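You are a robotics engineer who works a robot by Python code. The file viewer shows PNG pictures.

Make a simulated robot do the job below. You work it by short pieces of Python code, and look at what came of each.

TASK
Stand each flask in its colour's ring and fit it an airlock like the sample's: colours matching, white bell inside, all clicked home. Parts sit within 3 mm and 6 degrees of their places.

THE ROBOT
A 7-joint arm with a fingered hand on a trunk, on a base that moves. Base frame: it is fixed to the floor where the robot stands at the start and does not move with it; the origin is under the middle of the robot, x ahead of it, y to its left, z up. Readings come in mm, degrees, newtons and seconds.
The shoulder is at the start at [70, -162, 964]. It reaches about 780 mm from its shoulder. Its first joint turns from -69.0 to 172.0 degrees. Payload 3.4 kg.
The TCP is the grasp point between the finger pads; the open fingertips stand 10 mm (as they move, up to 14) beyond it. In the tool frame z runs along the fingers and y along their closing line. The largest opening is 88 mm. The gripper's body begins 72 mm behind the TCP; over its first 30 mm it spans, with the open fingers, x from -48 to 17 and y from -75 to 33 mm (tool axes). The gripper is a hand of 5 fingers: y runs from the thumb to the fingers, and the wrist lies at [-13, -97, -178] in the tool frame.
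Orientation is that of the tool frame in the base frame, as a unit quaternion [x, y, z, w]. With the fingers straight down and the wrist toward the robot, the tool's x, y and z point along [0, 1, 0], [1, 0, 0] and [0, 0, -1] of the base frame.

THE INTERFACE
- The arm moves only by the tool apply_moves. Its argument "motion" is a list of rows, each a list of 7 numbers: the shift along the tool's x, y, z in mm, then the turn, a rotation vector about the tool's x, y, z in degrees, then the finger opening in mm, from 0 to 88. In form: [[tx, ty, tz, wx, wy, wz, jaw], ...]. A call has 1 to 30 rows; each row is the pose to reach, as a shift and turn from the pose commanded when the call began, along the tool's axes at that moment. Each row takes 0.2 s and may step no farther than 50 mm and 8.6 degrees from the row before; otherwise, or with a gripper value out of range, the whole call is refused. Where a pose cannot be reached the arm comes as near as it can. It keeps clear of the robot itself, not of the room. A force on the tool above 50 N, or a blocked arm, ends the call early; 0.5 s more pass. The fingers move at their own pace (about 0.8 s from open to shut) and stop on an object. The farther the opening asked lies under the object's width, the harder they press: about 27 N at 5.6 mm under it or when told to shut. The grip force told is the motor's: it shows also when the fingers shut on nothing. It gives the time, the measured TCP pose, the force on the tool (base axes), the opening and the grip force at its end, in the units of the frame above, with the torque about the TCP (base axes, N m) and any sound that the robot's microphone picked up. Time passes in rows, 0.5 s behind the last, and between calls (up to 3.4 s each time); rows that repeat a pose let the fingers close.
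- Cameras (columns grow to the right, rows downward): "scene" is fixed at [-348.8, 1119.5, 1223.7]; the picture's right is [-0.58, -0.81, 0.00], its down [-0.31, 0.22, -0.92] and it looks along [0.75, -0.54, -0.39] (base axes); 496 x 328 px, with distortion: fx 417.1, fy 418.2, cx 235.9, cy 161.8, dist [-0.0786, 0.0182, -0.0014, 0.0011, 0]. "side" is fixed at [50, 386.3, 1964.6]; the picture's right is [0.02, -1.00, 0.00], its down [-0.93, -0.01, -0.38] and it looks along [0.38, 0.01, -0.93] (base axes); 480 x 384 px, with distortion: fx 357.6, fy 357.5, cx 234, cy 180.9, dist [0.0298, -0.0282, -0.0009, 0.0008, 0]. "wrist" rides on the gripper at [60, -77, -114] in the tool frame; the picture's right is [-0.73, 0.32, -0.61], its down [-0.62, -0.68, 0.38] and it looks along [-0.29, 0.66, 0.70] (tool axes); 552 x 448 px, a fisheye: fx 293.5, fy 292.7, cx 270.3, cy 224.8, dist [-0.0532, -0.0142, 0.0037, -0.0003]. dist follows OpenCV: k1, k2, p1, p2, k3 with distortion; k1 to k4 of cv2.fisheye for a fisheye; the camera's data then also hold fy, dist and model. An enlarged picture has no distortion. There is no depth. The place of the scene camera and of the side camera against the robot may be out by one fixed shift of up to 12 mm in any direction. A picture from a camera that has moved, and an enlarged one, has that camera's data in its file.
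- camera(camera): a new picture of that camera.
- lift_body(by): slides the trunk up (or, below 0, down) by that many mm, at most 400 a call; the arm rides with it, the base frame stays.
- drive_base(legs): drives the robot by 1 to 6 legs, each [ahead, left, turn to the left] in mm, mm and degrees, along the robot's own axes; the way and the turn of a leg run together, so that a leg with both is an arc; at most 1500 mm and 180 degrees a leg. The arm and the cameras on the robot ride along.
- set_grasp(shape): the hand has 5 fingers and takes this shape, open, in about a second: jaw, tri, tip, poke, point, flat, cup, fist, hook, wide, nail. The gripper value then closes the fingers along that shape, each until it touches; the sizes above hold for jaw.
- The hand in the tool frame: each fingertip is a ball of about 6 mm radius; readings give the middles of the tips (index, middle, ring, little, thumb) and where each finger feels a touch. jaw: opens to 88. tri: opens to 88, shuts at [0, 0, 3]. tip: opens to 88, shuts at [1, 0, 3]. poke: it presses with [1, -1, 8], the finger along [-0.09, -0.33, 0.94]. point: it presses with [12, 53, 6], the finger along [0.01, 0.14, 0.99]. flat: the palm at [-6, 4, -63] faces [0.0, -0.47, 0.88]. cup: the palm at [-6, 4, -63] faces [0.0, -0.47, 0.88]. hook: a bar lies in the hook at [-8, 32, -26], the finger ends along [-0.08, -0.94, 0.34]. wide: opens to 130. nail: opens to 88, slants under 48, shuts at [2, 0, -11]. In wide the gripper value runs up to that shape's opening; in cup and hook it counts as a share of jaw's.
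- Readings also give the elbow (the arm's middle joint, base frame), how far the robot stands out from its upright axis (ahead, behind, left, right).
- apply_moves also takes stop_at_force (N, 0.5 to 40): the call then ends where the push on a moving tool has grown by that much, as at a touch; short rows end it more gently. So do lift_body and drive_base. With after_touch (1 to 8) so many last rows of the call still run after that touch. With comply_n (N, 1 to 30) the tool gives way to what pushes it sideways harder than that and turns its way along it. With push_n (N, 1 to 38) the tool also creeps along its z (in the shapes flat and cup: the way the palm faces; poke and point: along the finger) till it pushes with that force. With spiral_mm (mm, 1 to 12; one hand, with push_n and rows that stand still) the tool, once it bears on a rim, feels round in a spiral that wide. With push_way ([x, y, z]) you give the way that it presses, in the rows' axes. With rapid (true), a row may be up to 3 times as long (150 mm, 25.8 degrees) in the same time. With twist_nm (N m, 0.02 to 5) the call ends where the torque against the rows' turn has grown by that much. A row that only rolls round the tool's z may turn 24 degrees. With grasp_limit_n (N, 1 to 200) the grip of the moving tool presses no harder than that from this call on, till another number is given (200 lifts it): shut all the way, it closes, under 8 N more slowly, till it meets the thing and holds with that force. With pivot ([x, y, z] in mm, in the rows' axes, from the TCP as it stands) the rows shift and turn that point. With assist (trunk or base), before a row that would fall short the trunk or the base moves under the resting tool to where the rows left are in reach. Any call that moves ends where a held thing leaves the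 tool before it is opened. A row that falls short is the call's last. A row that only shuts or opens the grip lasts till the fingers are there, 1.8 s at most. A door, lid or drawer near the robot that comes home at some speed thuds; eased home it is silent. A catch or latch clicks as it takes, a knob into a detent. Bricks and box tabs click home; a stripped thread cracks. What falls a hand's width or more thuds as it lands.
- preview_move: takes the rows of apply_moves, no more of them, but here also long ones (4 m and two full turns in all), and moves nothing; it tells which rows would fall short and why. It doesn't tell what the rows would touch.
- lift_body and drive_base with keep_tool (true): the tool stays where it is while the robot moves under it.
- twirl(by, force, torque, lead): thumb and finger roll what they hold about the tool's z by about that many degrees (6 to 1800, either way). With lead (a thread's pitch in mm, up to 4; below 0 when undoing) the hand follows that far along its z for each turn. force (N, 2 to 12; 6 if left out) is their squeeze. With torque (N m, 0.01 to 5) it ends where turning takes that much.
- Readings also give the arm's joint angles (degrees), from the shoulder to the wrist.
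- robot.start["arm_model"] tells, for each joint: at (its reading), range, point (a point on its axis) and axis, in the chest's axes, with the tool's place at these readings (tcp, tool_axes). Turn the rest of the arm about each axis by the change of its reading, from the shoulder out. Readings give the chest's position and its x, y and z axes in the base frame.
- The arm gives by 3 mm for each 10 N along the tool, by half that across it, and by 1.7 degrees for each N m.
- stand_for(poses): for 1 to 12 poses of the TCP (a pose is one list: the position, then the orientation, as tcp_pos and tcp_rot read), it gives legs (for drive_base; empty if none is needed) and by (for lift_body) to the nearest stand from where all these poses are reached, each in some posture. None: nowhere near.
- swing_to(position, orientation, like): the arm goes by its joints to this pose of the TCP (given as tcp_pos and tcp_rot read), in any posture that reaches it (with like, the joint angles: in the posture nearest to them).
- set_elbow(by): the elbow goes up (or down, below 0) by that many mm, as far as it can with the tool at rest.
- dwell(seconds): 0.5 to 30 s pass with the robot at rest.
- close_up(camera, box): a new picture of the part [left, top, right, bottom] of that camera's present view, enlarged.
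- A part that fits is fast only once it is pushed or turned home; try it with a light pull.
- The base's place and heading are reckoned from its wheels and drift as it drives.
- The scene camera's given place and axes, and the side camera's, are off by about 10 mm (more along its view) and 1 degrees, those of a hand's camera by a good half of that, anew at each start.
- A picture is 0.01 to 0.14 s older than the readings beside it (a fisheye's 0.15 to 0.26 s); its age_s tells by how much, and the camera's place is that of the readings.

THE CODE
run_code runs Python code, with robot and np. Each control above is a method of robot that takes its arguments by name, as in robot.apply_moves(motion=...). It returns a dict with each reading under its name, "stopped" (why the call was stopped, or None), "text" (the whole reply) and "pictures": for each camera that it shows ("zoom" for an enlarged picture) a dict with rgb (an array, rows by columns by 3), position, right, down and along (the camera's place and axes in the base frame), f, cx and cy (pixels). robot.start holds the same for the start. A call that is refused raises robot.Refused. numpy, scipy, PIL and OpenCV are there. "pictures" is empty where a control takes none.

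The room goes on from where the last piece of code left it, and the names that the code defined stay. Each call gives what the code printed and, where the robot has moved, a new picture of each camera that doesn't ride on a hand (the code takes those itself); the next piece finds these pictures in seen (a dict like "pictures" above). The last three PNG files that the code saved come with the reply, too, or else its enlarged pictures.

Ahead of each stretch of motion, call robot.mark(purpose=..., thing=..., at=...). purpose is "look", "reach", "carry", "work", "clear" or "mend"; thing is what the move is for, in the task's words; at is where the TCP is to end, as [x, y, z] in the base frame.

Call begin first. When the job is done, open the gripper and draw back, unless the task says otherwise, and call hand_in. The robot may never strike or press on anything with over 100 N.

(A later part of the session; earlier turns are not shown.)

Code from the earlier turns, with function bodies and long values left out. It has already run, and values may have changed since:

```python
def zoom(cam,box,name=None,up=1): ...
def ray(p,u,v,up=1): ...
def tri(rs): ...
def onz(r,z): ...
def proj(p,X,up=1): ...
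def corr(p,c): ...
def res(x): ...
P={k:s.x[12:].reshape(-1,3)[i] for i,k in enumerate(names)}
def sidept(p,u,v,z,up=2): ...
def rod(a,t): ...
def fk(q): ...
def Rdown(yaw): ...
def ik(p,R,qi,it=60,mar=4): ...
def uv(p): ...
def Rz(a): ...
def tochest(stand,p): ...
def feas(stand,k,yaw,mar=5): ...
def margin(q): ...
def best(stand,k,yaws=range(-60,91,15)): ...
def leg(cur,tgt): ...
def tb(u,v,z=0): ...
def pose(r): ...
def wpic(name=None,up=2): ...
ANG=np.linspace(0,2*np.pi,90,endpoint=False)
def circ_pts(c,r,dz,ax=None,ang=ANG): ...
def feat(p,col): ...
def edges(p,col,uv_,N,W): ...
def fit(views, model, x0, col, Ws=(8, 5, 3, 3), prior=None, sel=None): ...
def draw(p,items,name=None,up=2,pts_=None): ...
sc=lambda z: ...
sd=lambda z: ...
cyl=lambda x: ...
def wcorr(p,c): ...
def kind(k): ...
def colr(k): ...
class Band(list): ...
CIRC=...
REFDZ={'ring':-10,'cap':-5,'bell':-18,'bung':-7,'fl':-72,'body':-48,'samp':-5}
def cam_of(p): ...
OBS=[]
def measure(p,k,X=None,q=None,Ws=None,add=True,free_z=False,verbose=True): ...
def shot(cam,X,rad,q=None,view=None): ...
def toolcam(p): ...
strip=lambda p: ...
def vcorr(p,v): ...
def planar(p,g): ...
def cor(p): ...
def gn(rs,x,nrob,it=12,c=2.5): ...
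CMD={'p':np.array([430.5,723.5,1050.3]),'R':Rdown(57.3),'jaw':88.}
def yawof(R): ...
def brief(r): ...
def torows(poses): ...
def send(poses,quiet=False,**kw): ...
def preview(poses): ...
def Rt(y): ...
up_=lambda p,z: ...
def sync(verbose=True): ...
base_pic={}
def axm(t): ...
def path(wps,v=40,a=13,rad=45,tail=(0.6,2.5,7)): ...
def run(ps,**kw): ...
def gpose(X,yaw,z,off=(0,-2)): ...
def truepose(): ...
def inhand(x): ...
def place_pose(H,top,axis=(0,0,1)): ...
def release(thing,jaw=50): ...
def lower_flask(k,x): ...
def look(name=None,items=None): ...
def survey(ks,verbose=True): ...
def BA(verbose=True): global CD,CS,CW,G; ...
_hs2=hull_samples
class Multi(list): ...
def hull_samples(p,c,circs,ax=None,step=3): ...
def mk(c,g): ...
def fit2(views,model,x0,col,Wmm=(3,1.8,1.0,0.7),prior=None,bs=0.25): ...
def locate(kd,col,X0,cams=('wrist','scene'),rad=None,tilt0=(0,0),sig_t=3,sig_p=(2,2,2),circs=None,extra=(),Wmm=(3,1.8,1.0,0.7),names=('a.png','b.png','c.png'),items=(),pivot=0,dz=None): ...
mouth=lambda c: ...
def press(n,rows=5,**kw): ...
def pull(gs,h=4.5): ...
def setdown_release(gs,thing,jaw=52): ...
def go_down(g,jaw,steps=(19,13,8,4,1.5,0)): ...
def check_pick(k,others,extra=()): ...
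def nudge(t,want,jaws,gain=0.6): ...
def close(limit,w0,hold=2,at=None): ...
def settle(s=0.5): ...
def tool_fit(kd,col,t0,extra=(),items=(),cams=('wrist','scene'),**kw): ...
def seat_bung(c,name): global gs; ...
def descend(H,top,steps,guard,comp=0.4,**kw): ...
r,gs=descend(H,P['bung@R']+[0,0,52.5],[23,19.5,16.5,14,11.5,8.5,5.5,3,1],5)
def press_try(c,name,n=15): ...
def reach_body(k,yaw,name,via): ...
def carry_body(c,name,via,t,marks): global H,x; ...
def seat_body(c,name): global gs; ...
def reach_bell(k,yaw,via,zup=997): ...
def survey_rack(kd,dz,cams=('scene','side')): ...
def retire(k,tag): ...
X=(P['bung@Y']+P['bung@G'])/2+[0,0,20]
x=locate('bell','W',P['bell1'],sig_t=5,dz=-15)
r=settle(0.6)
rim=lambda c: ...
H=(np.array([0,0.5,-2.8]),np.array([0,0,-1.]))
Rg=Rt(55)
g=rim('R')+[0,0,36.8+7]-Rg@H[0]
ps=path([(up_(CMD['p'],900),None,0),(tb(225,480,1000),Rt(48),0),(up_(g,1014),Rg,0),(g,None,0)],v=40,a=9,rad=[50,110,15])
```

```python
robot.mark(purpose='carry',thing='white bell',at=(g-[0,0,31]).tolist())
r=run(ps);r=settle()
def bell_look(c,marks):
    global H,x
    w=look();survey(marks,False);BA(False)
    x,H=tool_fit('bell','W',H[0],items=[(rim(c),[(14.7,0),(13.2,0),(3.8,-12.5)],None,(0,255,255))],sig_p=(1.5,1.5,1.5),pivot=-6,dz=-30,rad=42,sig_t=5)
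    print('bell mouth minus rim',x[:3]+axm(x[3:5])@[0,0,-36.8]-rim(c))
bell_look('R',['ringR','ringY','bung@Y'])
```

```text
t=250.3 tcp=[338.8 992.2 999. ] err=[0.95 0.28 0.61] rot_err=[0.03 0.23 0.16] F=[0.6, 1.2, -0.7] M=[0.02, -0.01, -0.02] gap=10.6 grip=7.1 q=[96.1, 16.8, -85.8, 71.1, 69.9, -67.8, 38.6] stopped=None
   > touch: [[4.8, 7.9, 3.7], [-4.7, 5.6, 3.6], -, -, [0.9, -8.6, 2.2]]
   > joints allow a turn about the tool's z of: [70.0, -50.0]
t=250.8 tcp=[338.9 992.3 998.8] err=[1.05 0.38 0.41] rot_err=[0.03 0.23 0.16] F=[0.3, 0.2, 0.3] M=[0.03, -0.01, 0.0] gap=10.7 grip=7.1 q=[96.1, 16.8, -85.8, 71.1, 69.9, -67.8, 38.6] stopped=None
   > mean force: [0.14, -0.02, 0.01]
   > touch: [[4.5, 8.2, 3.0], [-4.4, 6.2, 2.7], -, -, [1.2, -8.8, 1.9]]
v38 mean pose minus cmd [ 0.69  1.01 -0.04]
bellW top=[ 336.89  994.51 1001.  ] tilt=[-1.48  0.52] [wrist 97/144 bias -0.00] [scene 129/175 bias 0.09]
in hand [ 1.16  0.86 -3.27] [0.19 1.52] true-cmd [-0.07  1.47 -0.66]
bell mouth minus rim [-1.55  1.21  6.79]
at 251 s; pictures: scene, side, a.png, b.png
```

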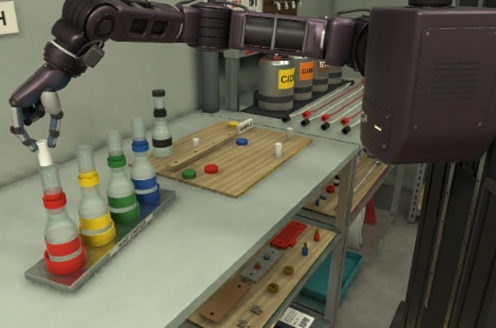

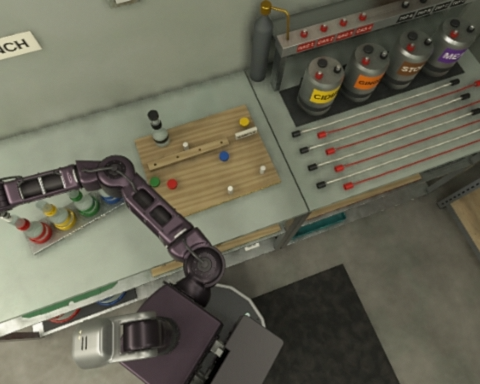

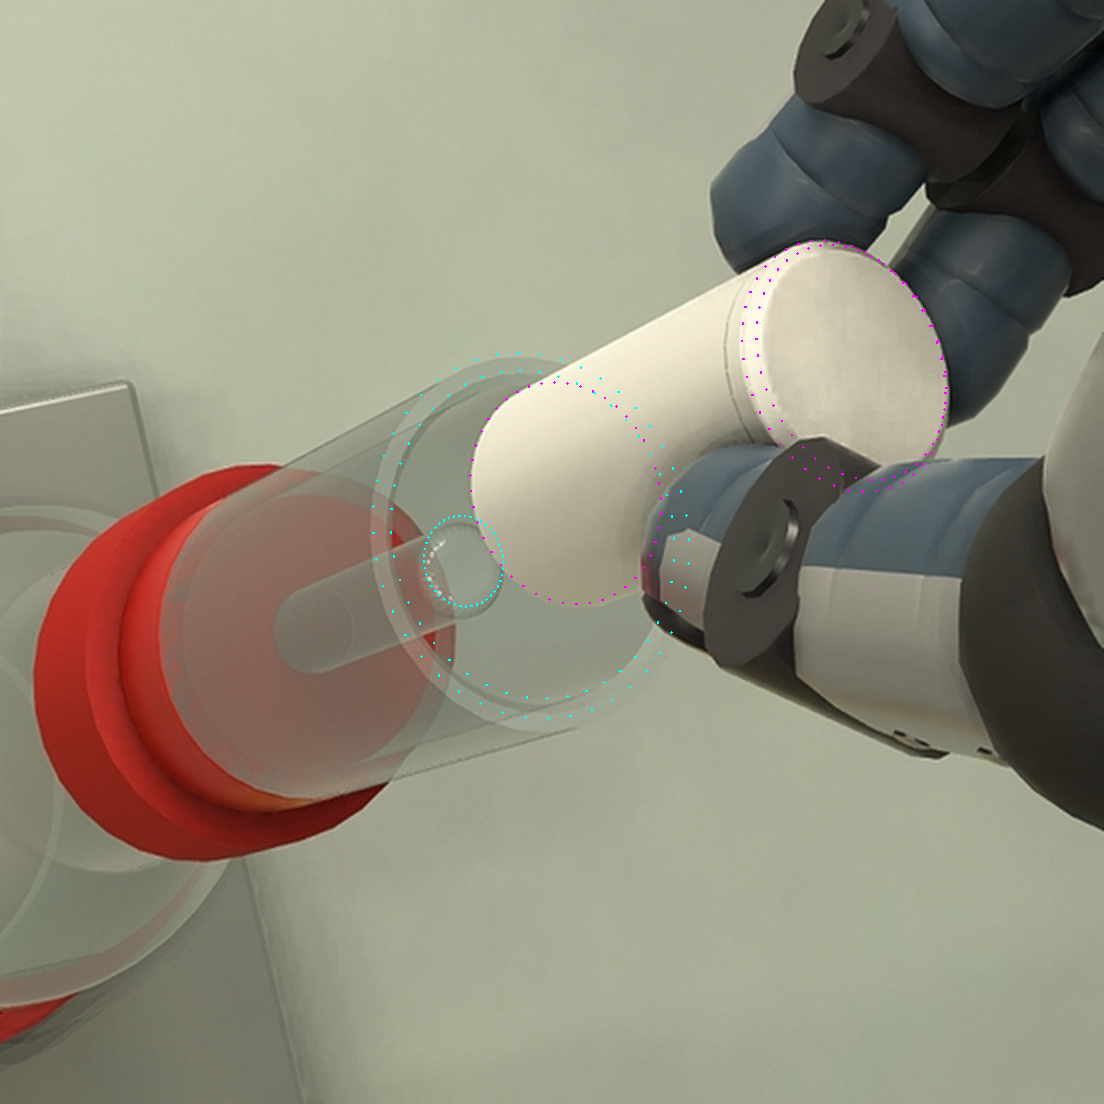

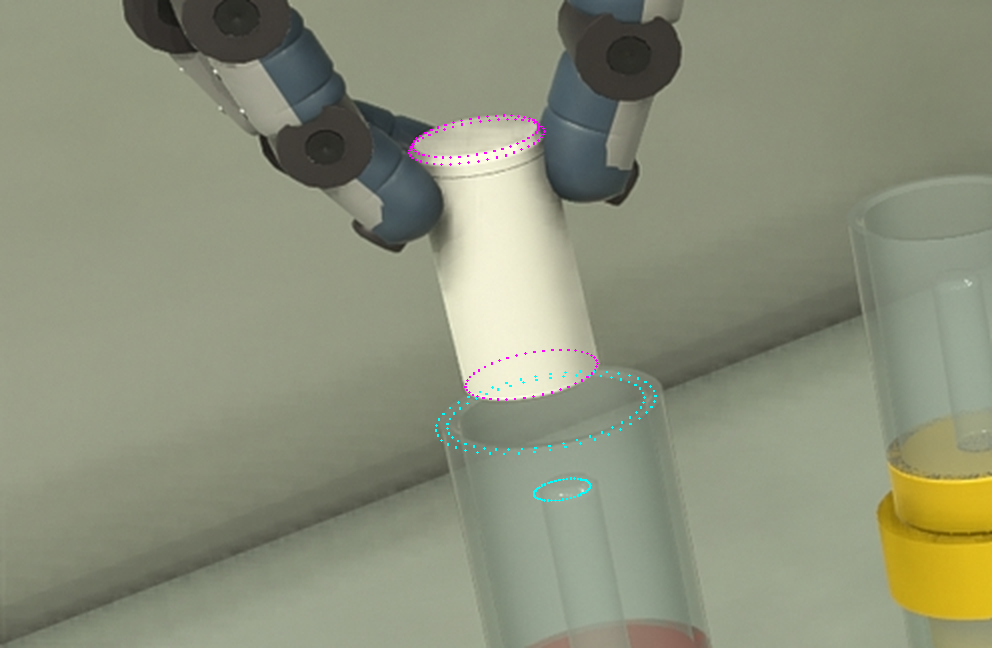

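```python
_hs3=hull_samples
class Bands(list): pairs=None
def hull_samples(p,c,circs,ax=None,step=3):
    prs=getattr(circs,'pairs',None)
    if prs is None: return _hs3(p,c,circs,ax,step)
    n=len(ANG);out=[]
    for i0,drop in prs:
        A,B,T,N=_hs2(p,c,Band(circs[i0:i0+2]),ax,step)
        k=~((A<n)&(B<n)) if drop=='top' else ~((A>=n)&(B>=n))
        out.append((A[k]+i0*n,B[k]+i0*n,T[k],N[k]))
    return tuple(np.concatenate([o[i] for o in out]) for i in range(4))
stk=Bands([(14.7,-42.8),(14.7,-51.8),(17.9,-51.8),(17.9,-65.3)]);stk.pairs=[(0,'bottom'),(2,'top')]
CIRC['stk']=stk;REFDZ['stk']=-54
RIM={}
def fit_rim(c,cams=('wrist','scene'),names=()):
    X0=RIM.get(c,rim(c));x=locate('stk',c,X0,cams=cams,sig_t=0.3,sig_p=(2,2,0.3),dz=-32,rad=48,Wmm=(1.8,1.2,0.8),extra=[(14.7,0),(13.2,0)],names=names)
    RIM[c]=x[:3].copy();print('rim',c,RIM[c],'vs bung',RIM[c]-rim(c));return RIM[c]
fit_rim('R',names=('a.png',))
r,gs=descend(H,RIM['R']+[0,0,14.5],[22,18,14.5,11.5,8.5,5.5,2.5,0.8,0],2.5)
z=shot('scene',RIM['R']+[0,0,-15],50);draw(cor(z),[(RIM['R']+[0,0,14.5],CIRC['bell'],None),(RIM['R'],[(14.7,0)],None,(0,255,255))],'b.png')
```

```text
stkR top=[338.39 991.54 958.01] tilt=[-0.08  0.39] [wrist 83/94 bias 0.02] [scene 77/128 bias 0.14]
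rim R [338.39 991.54 958.01] vs bung [ 0.28 -0.81  0.59]
t=253.9 tcp=[339.  990.  970.1] err=[-0.34  0.08  0.88] rot_err=[-0.01  0.24  0.05] F=[0.3, 0.4, 0.0] M=[0.01, 0.0, 0.01] gap=9.9 grip=7.1 q=[92.8, 18.9, -86.5, 75.2, 65.4, -64.9, 41.9] stopped=None
   > touch: [[4.9, 7.0, 2.6], [-6.4, 6.0, 2.6], -, -, [1.4, -8.6, 3.4]]
   > joints allow a turn about the tool's z of: [70.0, -50.0]
tcp above seated 0.8801082151534274 cmd above 0.0 side [-0.31 -0.51]
at 254 s; pictures: scene, side, a.png, b.png
```

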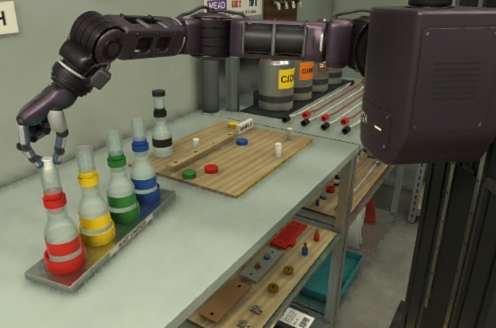

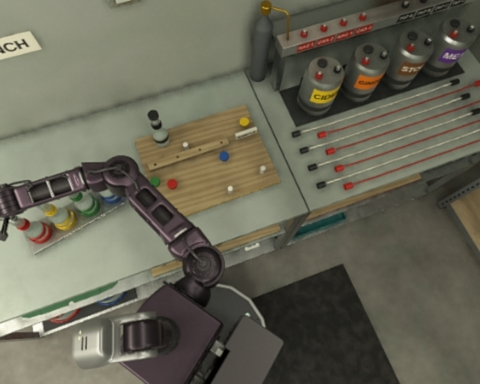

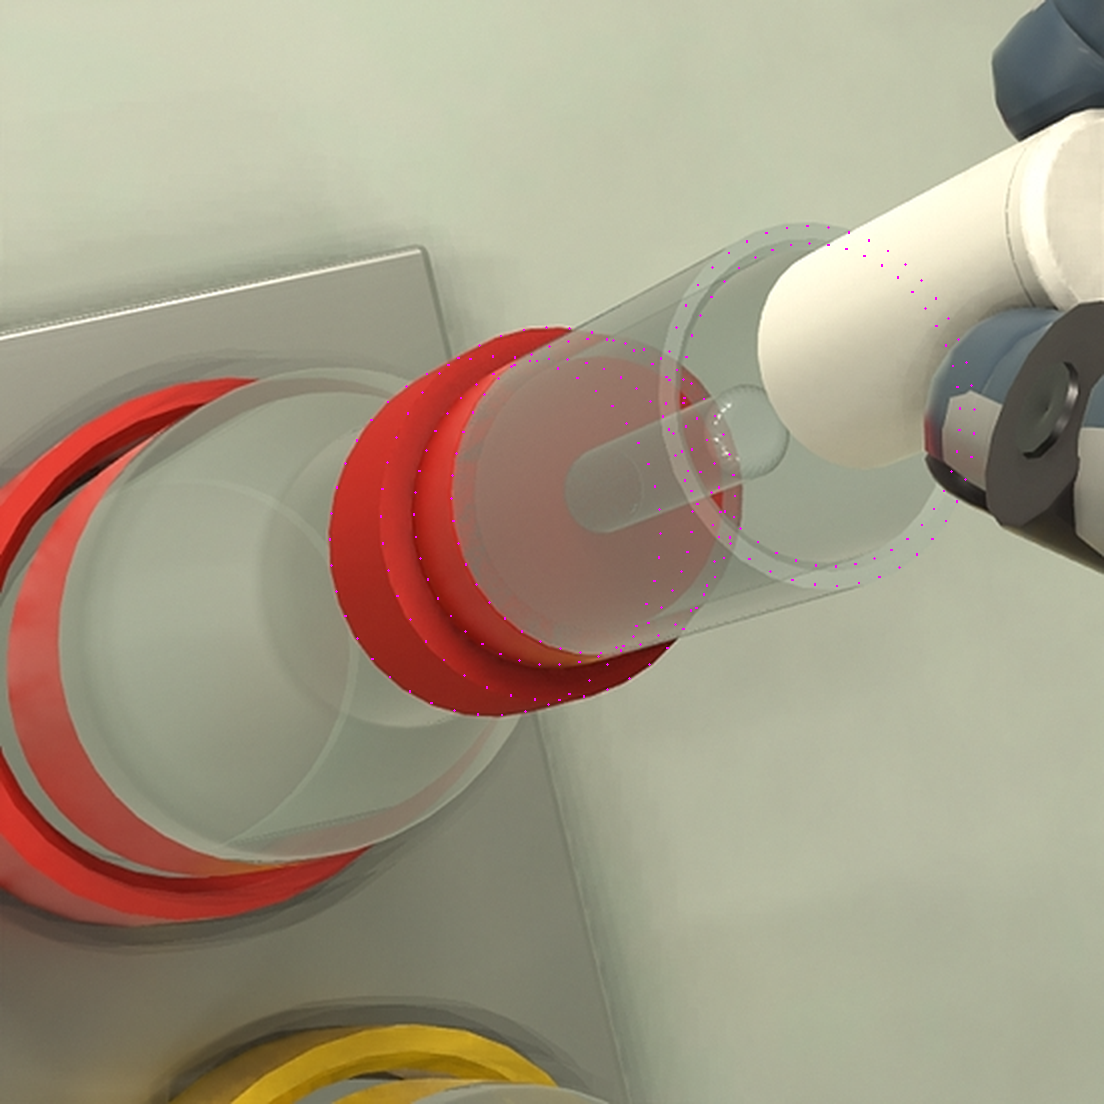

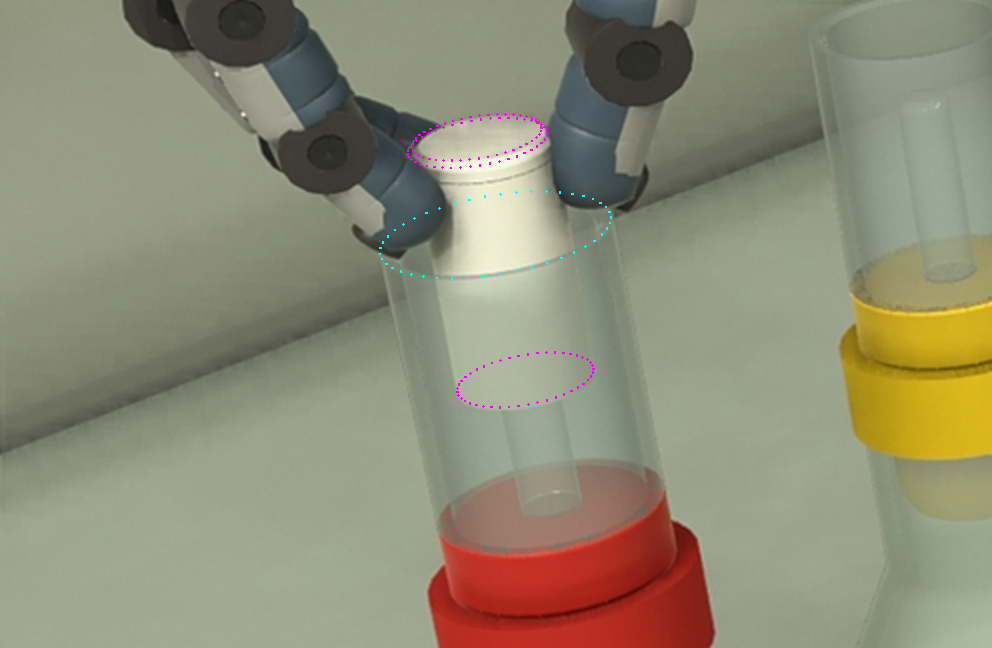

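```python
r=release('white bell',jaw=30)
def bell_check(c,names=('a.png','b.png')):
    w=look()
    for cam,n in zip(('wrist','scene'),names):
        z=shot(cam,RIM[c]+[0,0,-25],42,view=w['view']);draw(cor(z),[(RIM[c]+[0,0,-6],CIRC['bell'],None),(RIM[c],[(14.7,0)],None,(0,255,255))],n)
bell_check('R')
```

```text
t=255.1 tcp=[339. 990. 970.] err=[-0.34  0.08  0.78] rot_err=[-0.13  0.25  0.05] F=[0.2, -0.2, 0.0] M=[0.03, -0.03, 0.01] gap=31.6 grip=0.0 q=[92.7, 18.9, -86.5, 75.1, 65.4, -65.0, 41.9] stopped=None
   > mean force: [-0.01, -0.06, 0.17]
   > joints allow a turn about the tool's z of: [70.0, -50.0]
v39 mean pose minus cmd [-0.27  0.46  0.38]
at 255 s; pictures: scene, side, a.png, b.png
```

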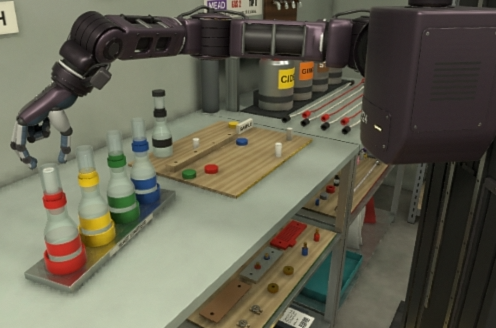

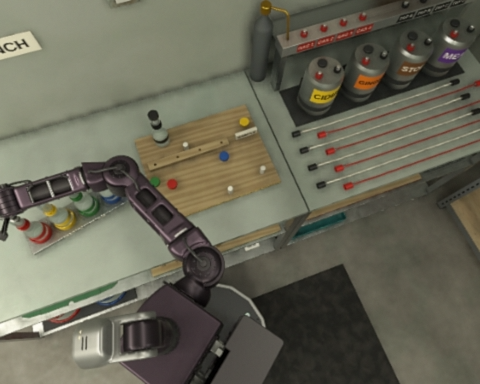

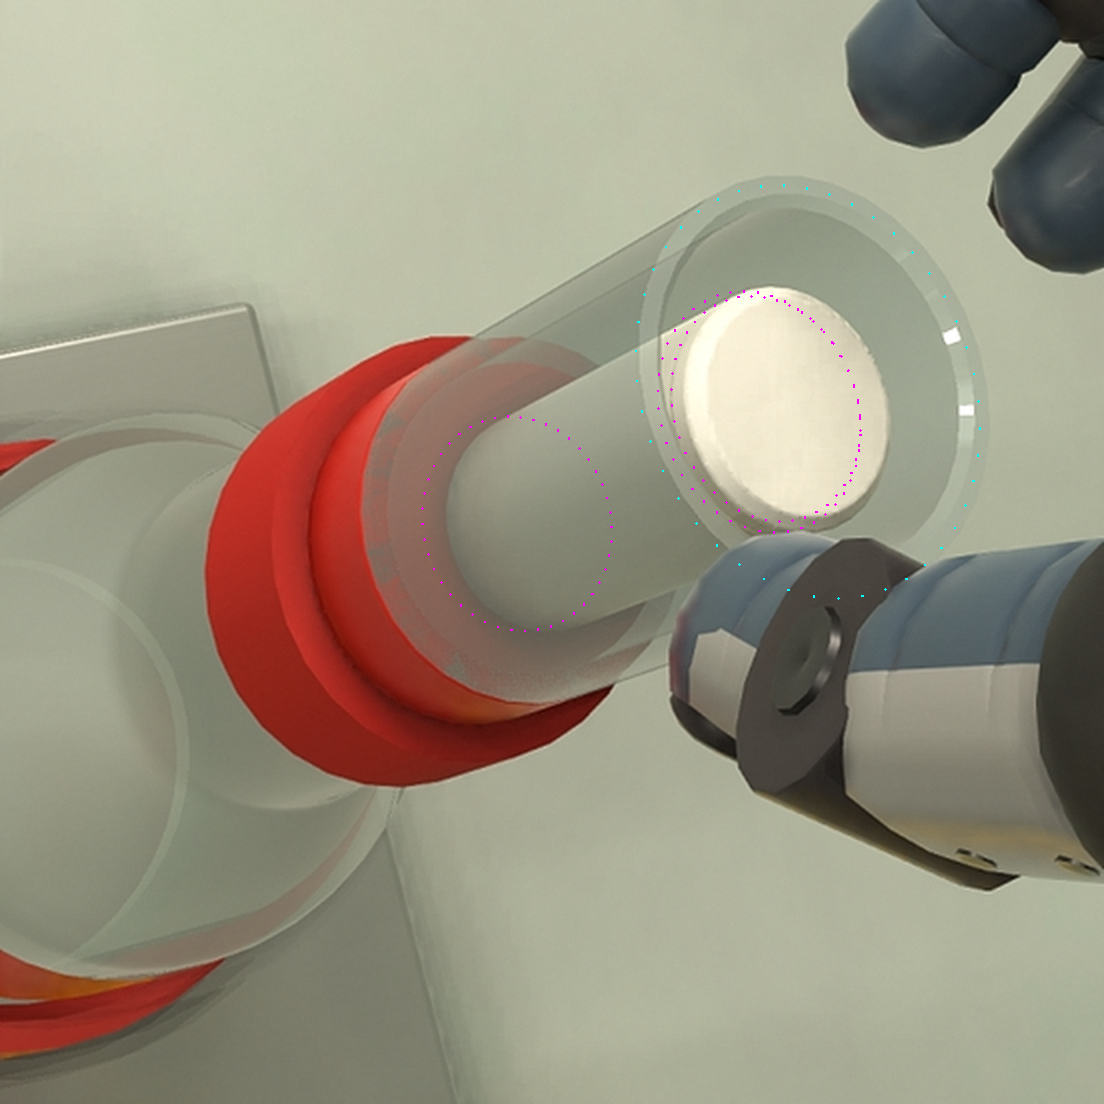

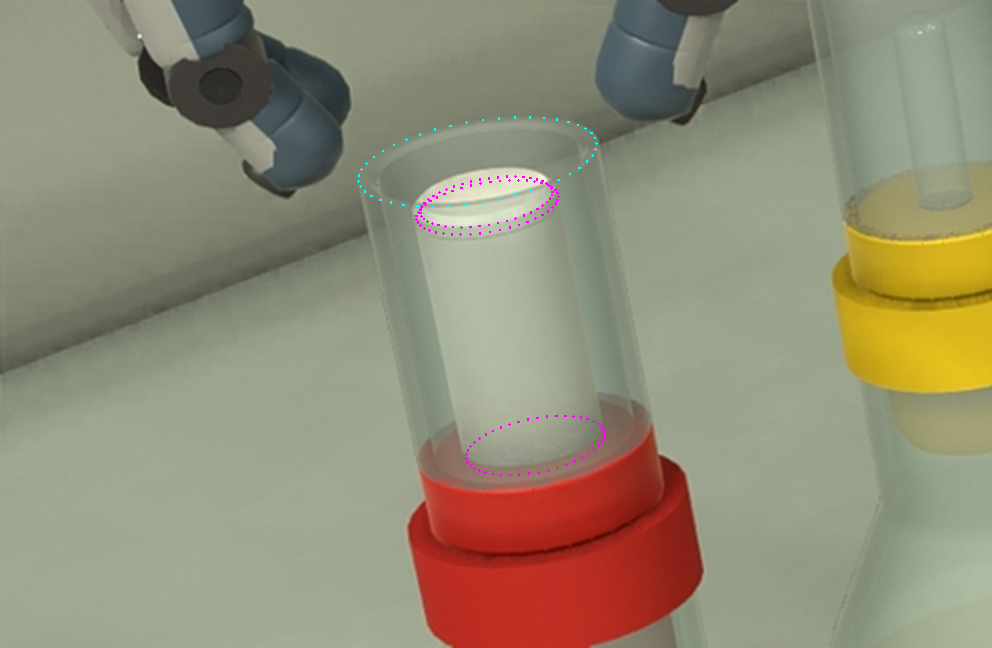

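```python
w=base_pic['wrist'];survey(['ringR','ringY','bung@Y'],False);BA(False)
xr=fit_rim('R')
xb=locate('bell','W',xr+[0,0,-5.5],sig_t=2,sig_p=(2,2,2),dz=-20,rad=36,Wmm=(1.5,1,.7),names=('a.png',))
print('bell top vs rim',xb[:3]-xr)
z=shot('scene',P['samp']+[0,0,-35],30);q=cor(z)
S=P['samp']
im=draw(q,[],None,up=3)
xs,info=fit2([q],lambda x:(np.array([x[0],x[1],x[2]]),stk,None),S+[0,0,-2],'K',Wmm=(3,2,1.2),prior=lambda x:np.r_[(x[:2]-S[:2])/0.5]);print(xs-S,info)
draw(q,[(xs,list(stk),None),(xs+[0,0,-6],CIRC['bell'][2:],None,(0,255,255))],'b.png',up=3)
```

```text
stkR top=[338.34 991.65 958.24] tilt=[-0.09  0.38] [wrist 84/96 bias 0.04] [scene 102/128 bias 0.15]
rim R [338.34 991.65 958.24] vs bung [ 0.17 -0.73  0.8 ]
bellW top=[339.37 991.77 953.06] tilt=[-0.18 -0.16] [wrist 90/140 bias 0.00] [scene 128/173 bias 0.05]
bell top vs rim [ 1.02  0.12 -5.18]
[-0.08 -0.1  -3.64] [scene 87/126 bias 0.26]
at 255 s; pictures: a.png, b.png
```

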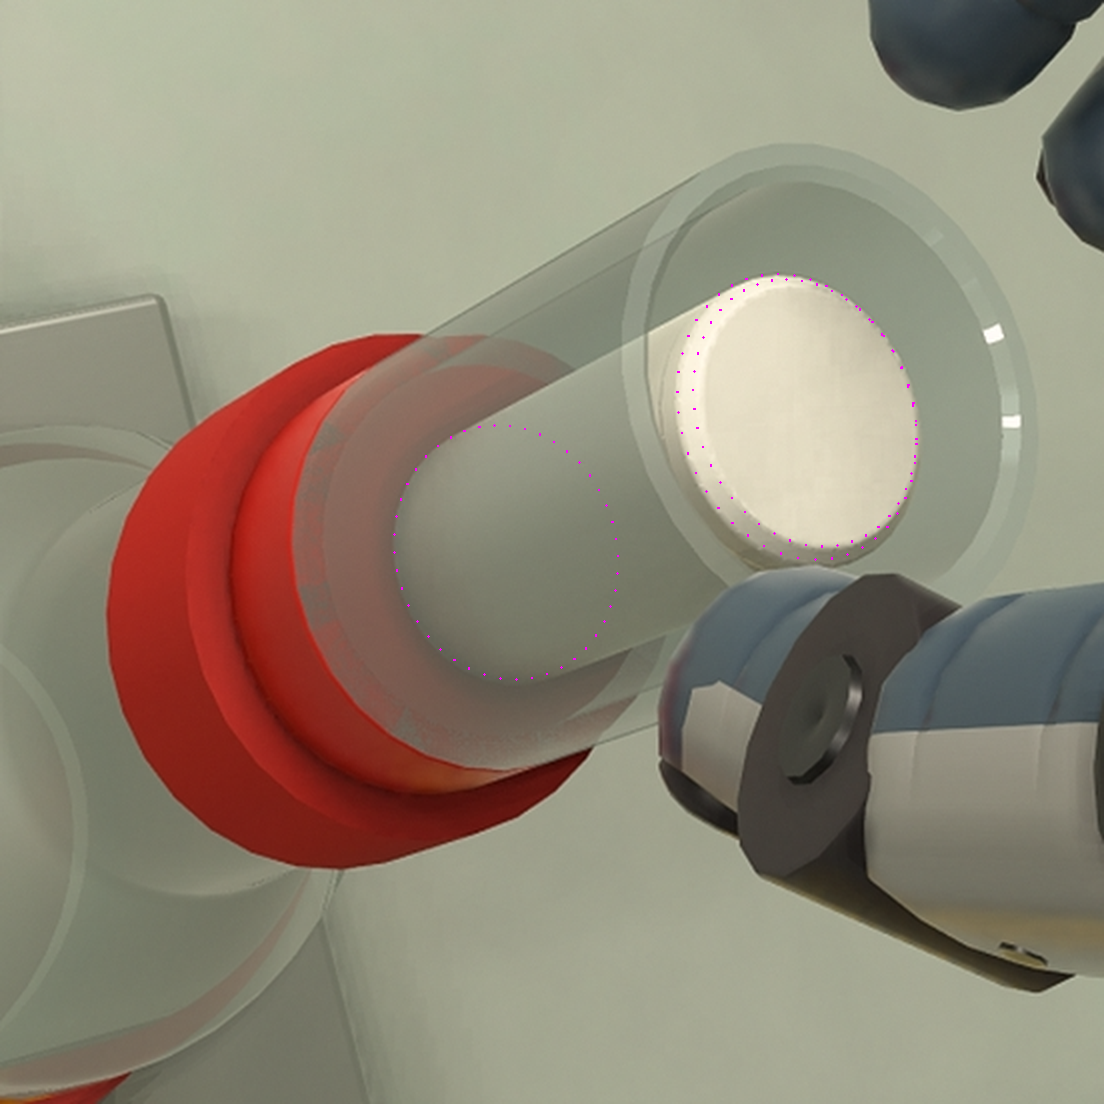

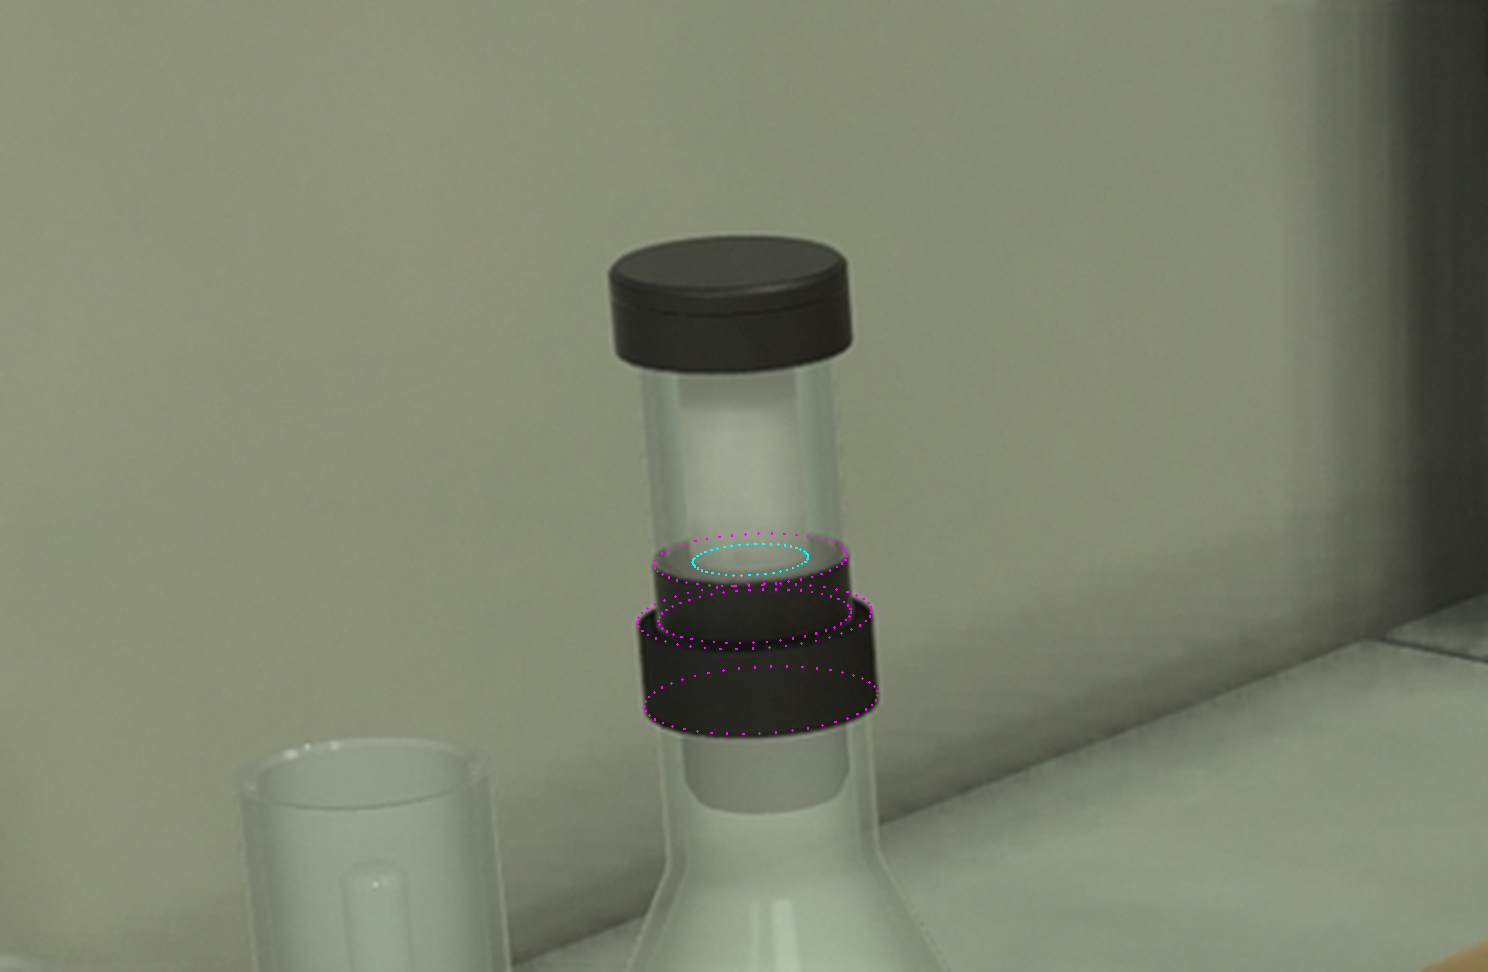

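```python
def reach_bell(k,yaw,via,zup=1000):
    g,Rg=gpose(P[k],yaw,P[k][2]-3.5,off=(0,0))
    robot.mark(purpose='reach',thing='white bell',at=g.tolist())
    ps=path([(up_(CMD['p'],zup),None,34)]+via+[(up_(g,895),Rg,40),(g+[0,0,24],None,40)],v=42,a=13,rad=[22]+[100]*len(via)+[55]);print(len(ps))
    r=run(ps)
    assert np.linalg.norm((pose(r)[0]-CMD['p'])[:2])<7
    r=go_down(g,32,steps=(19,13,8,4,2,0.7,0));r=settle();return g
g=reach_bell('bell2',22,[(tb(275,380,995),Rt(35),40)])
t=check_pick('bell2',['capR','capB'])
```

```text
23
t=260.9 tcp=[662.6 528.1 826.1] err=[-0.38  0.94 -0.17] rot_err=[-0.07  0.41  0.27] F=[0.0, -0.8, -0.7] M=[0.0, -0.02, 0.0] gap=40.2 grip=0.0 q=[73.6, 93.1, -93.0, 92.7, 73.7, -34.4, 23.7] stopped=None
   > joints allow a turn about the tool's z of: [110.0, 0.0]
t=263.3 tcp=[662.5 526.6 802.1] err=[-0.48 -0.56 -0.17] rot_err=[0.02 0.62 0.38] F=[-0.8, 1.0, 0.2] M=[0.01, -0.02, 0.02] gap=31.0 grip=0.0 q=[70.5, 91.3, -94.8, 90.4, 73.1, -29.6, 24.8] stopped=None
   > joints allow a turn about the tool's z of: [0.0, 0.0]
t=263.8 tcp=[662.6 526.6 802.3] err=[-0.38 -0.56  0.03] rot_err=[0.02 0.62 0.38] F=[-0.6, -0.4, -0.2] M=[-0.03, 0.01, 0.01] gap=31.0 grip=0.0 q=[70.5, 91.3, -94.8, 90.4, 73.1, -29.6, 24.9] stopped=None
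   > mean force: [0.19, 0.28, -0.23]
v40 mean pose minus cmd [-0.72 -0.09 -0.32]
capR out of view
capB out of view
bell2 in tool [-0.63  0.19 -3.77] true-cmd [-0.65  0.29 -0.24]
at 264 s; pictures: scene, side, a.png
```

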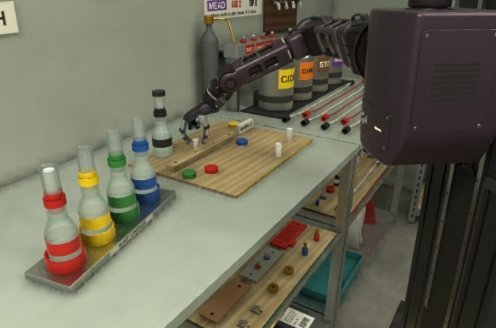

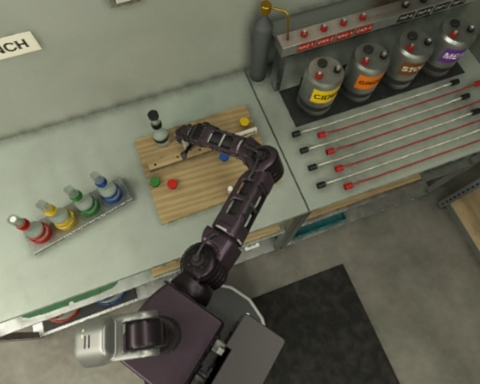

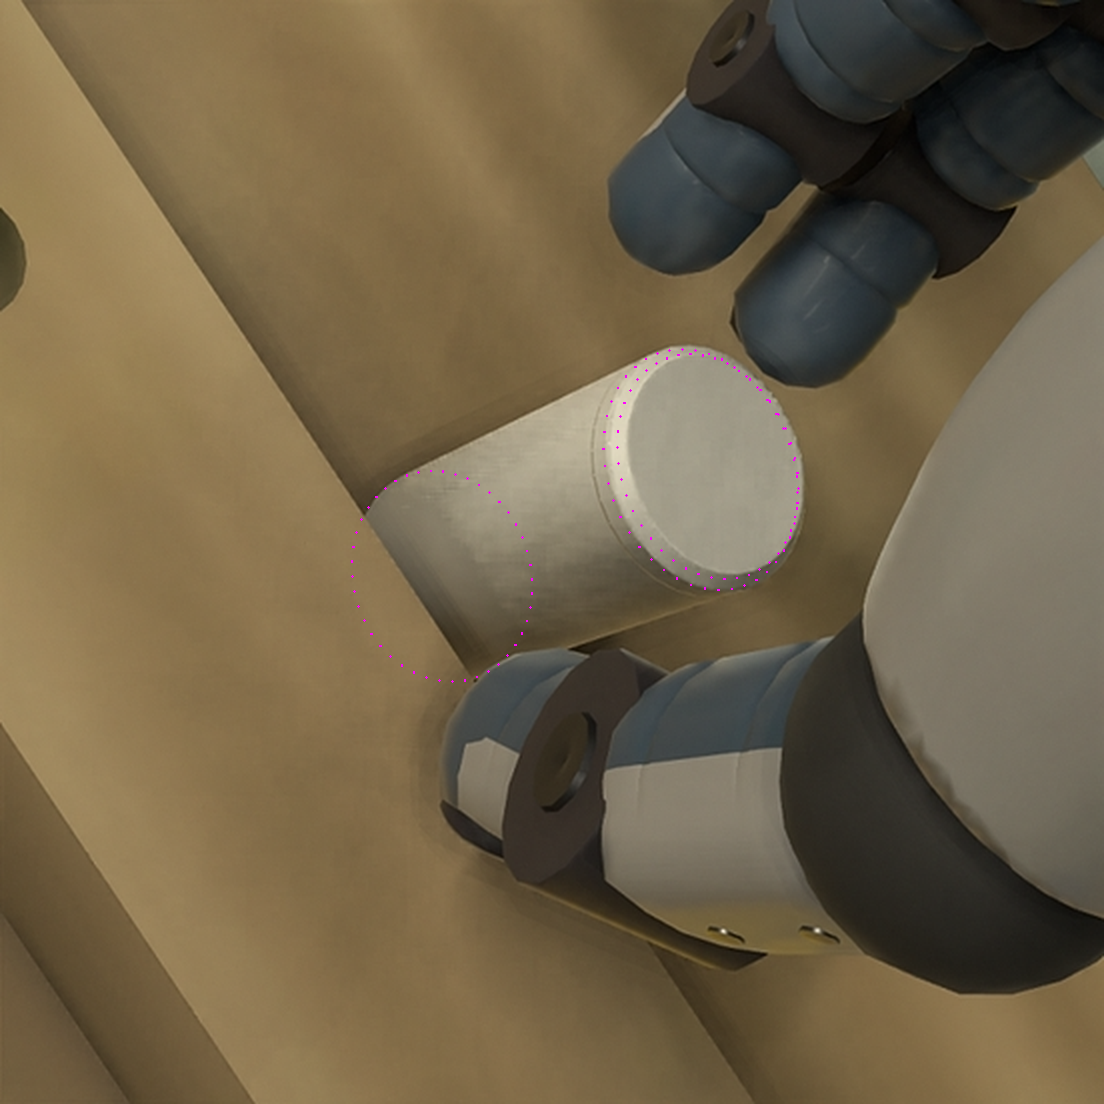

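```python
def carry_bell(c,t,via,marks):
    global H
    r=close(7,[],hold=5,at=CMD['p']+CMD['R']@[t[0]*0.7,0,0])
    assert r['gripper_force']>3 and 8<r['finger_gap']<17
    H=(np.array([0.3,0.7,t[2]]),np.array([0,0,-1.]))
    Rg=Rt(55);g=rim(c)+[0,0,36.8+7.5]-Rg@H[0]
    robot.mark(purpose='carry',thing='white bell',at=(g-[0,0,30]).tolist())
    ps=path([(up_(CMD['p'],905),None,0)]+via+[(up_(g,1015),Rg,0),(g,None,0)],v=40,a=9,rad=[55]+[100]*len(via)+[15]);print(len(ps))
    r=run(ps);r=settle()
    bell_look(c,marks);fit_rim(c,names=('c.png',))
    print('bell mouth minus rim',x[:3]+axm(x[3:5])@[0,0,-36.8]-RIM[c])
carry_bell('Y',t,[(tb(245,450,1008),Rt(46),0)],['ringY','ringG','ringB'])
```

```text
t=266.0 tcp=[664.7 526.  803. ] err=[ 1.42 -0.84  0.73] rot_err=[0.02 0.62 0.38] F=[-0.9, -0.1, 0.4] M=[-0.03, 0.03, -0.01] gap=8.0 grip=6.7 q=[70.6, 91.4, -94.8, 90.2, 73.5, -29.6, 24.4] stopped=None
   > mean force: [-0.11, 0.08, 0.0]
   > touch: [[6.2, 6.1, 4.3], [-4.1, 7.5, 3.3], -, -, [-1.2, -9.8, 2.5]]
   > joints allow a turn about the tool's z of: [0.0, 0.0]
[[7.6, 9.6, 3.6], [-7.6, 10.5, 4.5], [-21.5, -6.3, -53.1], [-30.8, -5.6, -57.9], [1.0, -13.8, 2.7]]
Traceback (most recent call last):
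  File "code83", line 13, in <module>
    carry_bell('Y',t,[(tb(245,450,1008),Rt(46),0)],['ringY','ringG','ringB'])
    ~~~~~~~~~~^^^^^^^^^^^^^^^^^^^^^^^^^^^^^^^^^^^^^^^^^^^^^^^^^^^^^^^^^^^^^^^
  File "code83", line 5, in carry_bell
    assert r['gripper_force']>3 and 8<r['finger_gap']<17
           ^^^^^^^^^^^^^^^^^^^^^^^^^^^^^^^^^^^^^^^^^^^^^
AssertionError
at 266 s; pictures: scene, side
```

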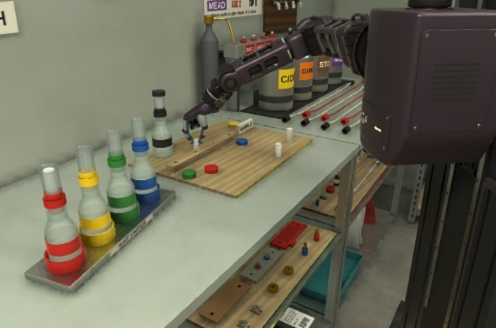

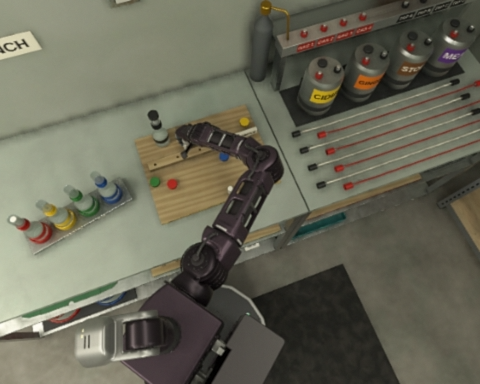

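```python
w=look()
x=locate('bell','W',P['bell2'],sig_t=5,dz=-15);H=inhand(x);print('moved',x[:3]-P['bell2'],'in hand',H[0],np.degrees(H[1][:2]))
```

```text
v41 mean pose minus cmd [0.58 0.09 0.62]
bellW top=[664.58 527.15 806.1 ] tilt=[-1.16  3.74] [wrist 73/144 bias 0.10] [scene 47/160 bias -0.10]
moved [1.64 0.03 0.31] in hand [-0.3   0.65 -3.22] [-1.32  3.16]
at 266 s; pictures: a.png, b.png
```

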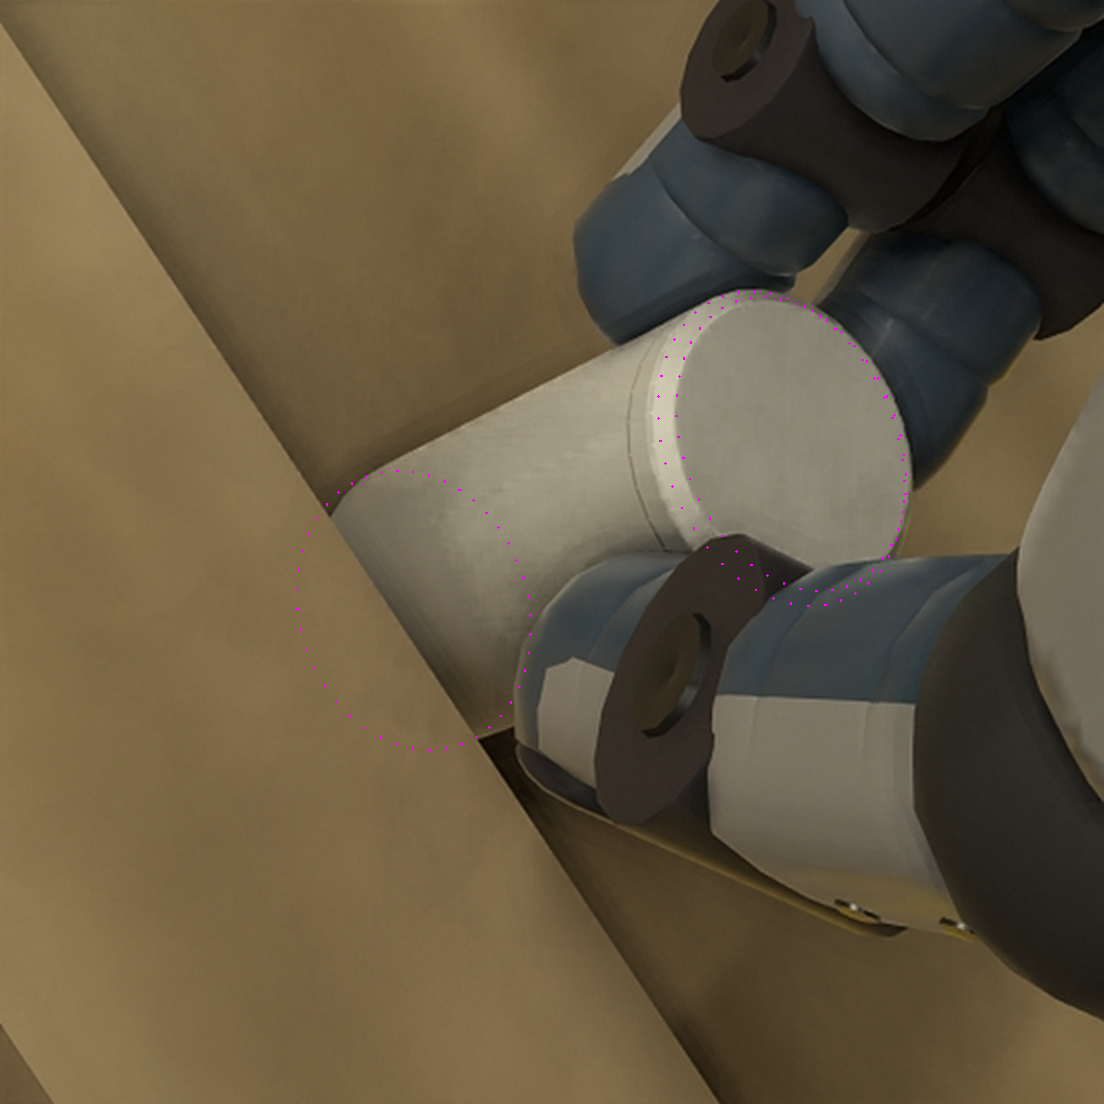

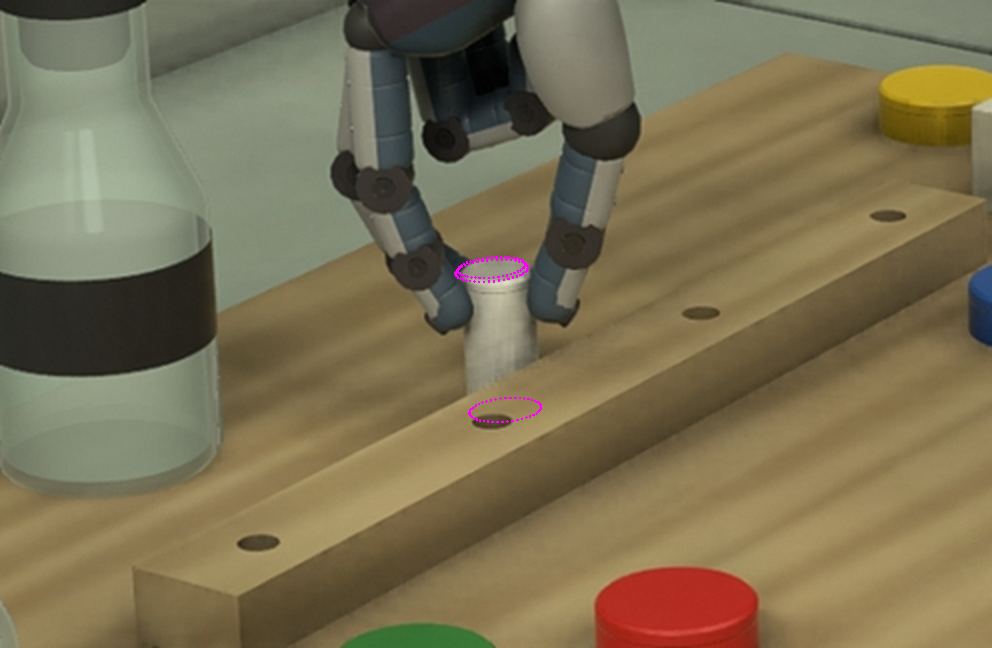

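```python
def carry_bell(c,t,via,marks,grip=True):
    global H
    if grip:
        r=close(7,[],hold=5,at=CMD['p']+CMD['R']@[t[0]*0.5,0,0])
        assert r['gripper_force']>3 and 6<r['finger_gap']<17
    H=(np.array([0.,0.7,t[2]]),np.array([0,0,-1.]))
    Rg=Rt(55);g=rim(c)+[0,0,36.8+7.5]-Rg@H[0]
    robot.mark(purpose='carry',thing='white bell',at=(g-[0,0,30]).tolist())
    ps=path([(up_(CMD['p'],905),None,0)]+via+[(up_(g,1015),Rg,0),(g,None,0)],v=40,a=9,rad=[55]+[100]*len(via)+[15]);print(len(ps))
    r=run(ps);r=settle()
    bell_look(c,marks);fit_rim(c,names=('c.png',))
    print('bell mouth minus rim',x[:3]+axm(x[3:5])@[0,0,-36.8]-RIM[c])
carry_bell('Y',H[0],[(tb(245,450,1008),Rt(46),0)],['ringY','ringG','ringB'],grip=False)
```

```text
23
t=271.5 tcp=[383.5 918.4 998.9] err=[-0.12 -0.93  0.36] rot_err=[ 0.04  0.34 -0.18] F=[-0.1, -0.1, -0.5] M=[0.0, 0.01, 0.02] gap=8.0 grip=7.3 q=[88.5, 31.9, -72.6, 89.2, 64.6, -77.1, 37.0] stopped=None
   > touch: [[6.3, 6.1, 4.2], [-4.0, 5.8, 3.3], -, -, [-0.2, -10.5, 2.4]]
   > joints allow a turn about the tool's z of: [80.0, -60.0]
t=272.0 tcp=[383.3 918.4 998.9] err=[-0.32 -0.93  0.36] rot_err=[-0.07  0.36 -0.18] F=[-0.1, 0.7, -0.1] M=[0.0, 0.04, 0.0] gap=8.0 grip=6.8 q=[88.5, 31.9, -72.6, 89.2, 64.6, -77.1, 37.0] stopped=None
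   > mean force: [0.27, 0.05, -0.16]
   > touch: [[6.2, 5.7, 3.7], [-3.6, 6.1, 5.1], -, -, [-0.1, -9.1, 1.8]]
v42 mean pose minus cmd [-0.   -0.57  0.92]
ringB out of view
bellW top=[ 384.13  919.7  1002.48] tilt=[-2.8  -0.68] [wrist 98/144 bias 0.03] [scene 130/176 bias 0.10]
in hand [ 0.08  0.85 -3.12] [1.65 2.45] true-cmd [ 0.35 -0.47  0.82]
bell mouth minus rim [ 0.81 -2.11  8.26]
stkY top=[384.09 919.87 957.98] tilt=[-0.    0.26] [wrist 83/94 bias 0.03] [scene 122/130 bias 0.12]
rim Y [384.09 919.87 957.98] vs bung [ 0.33 -0.14  0.52]
bell mouth minus rim [ 0.48 -1.97  7.74]
at 272 s; pictures: scene, side, a.png, b.png, c.png
```

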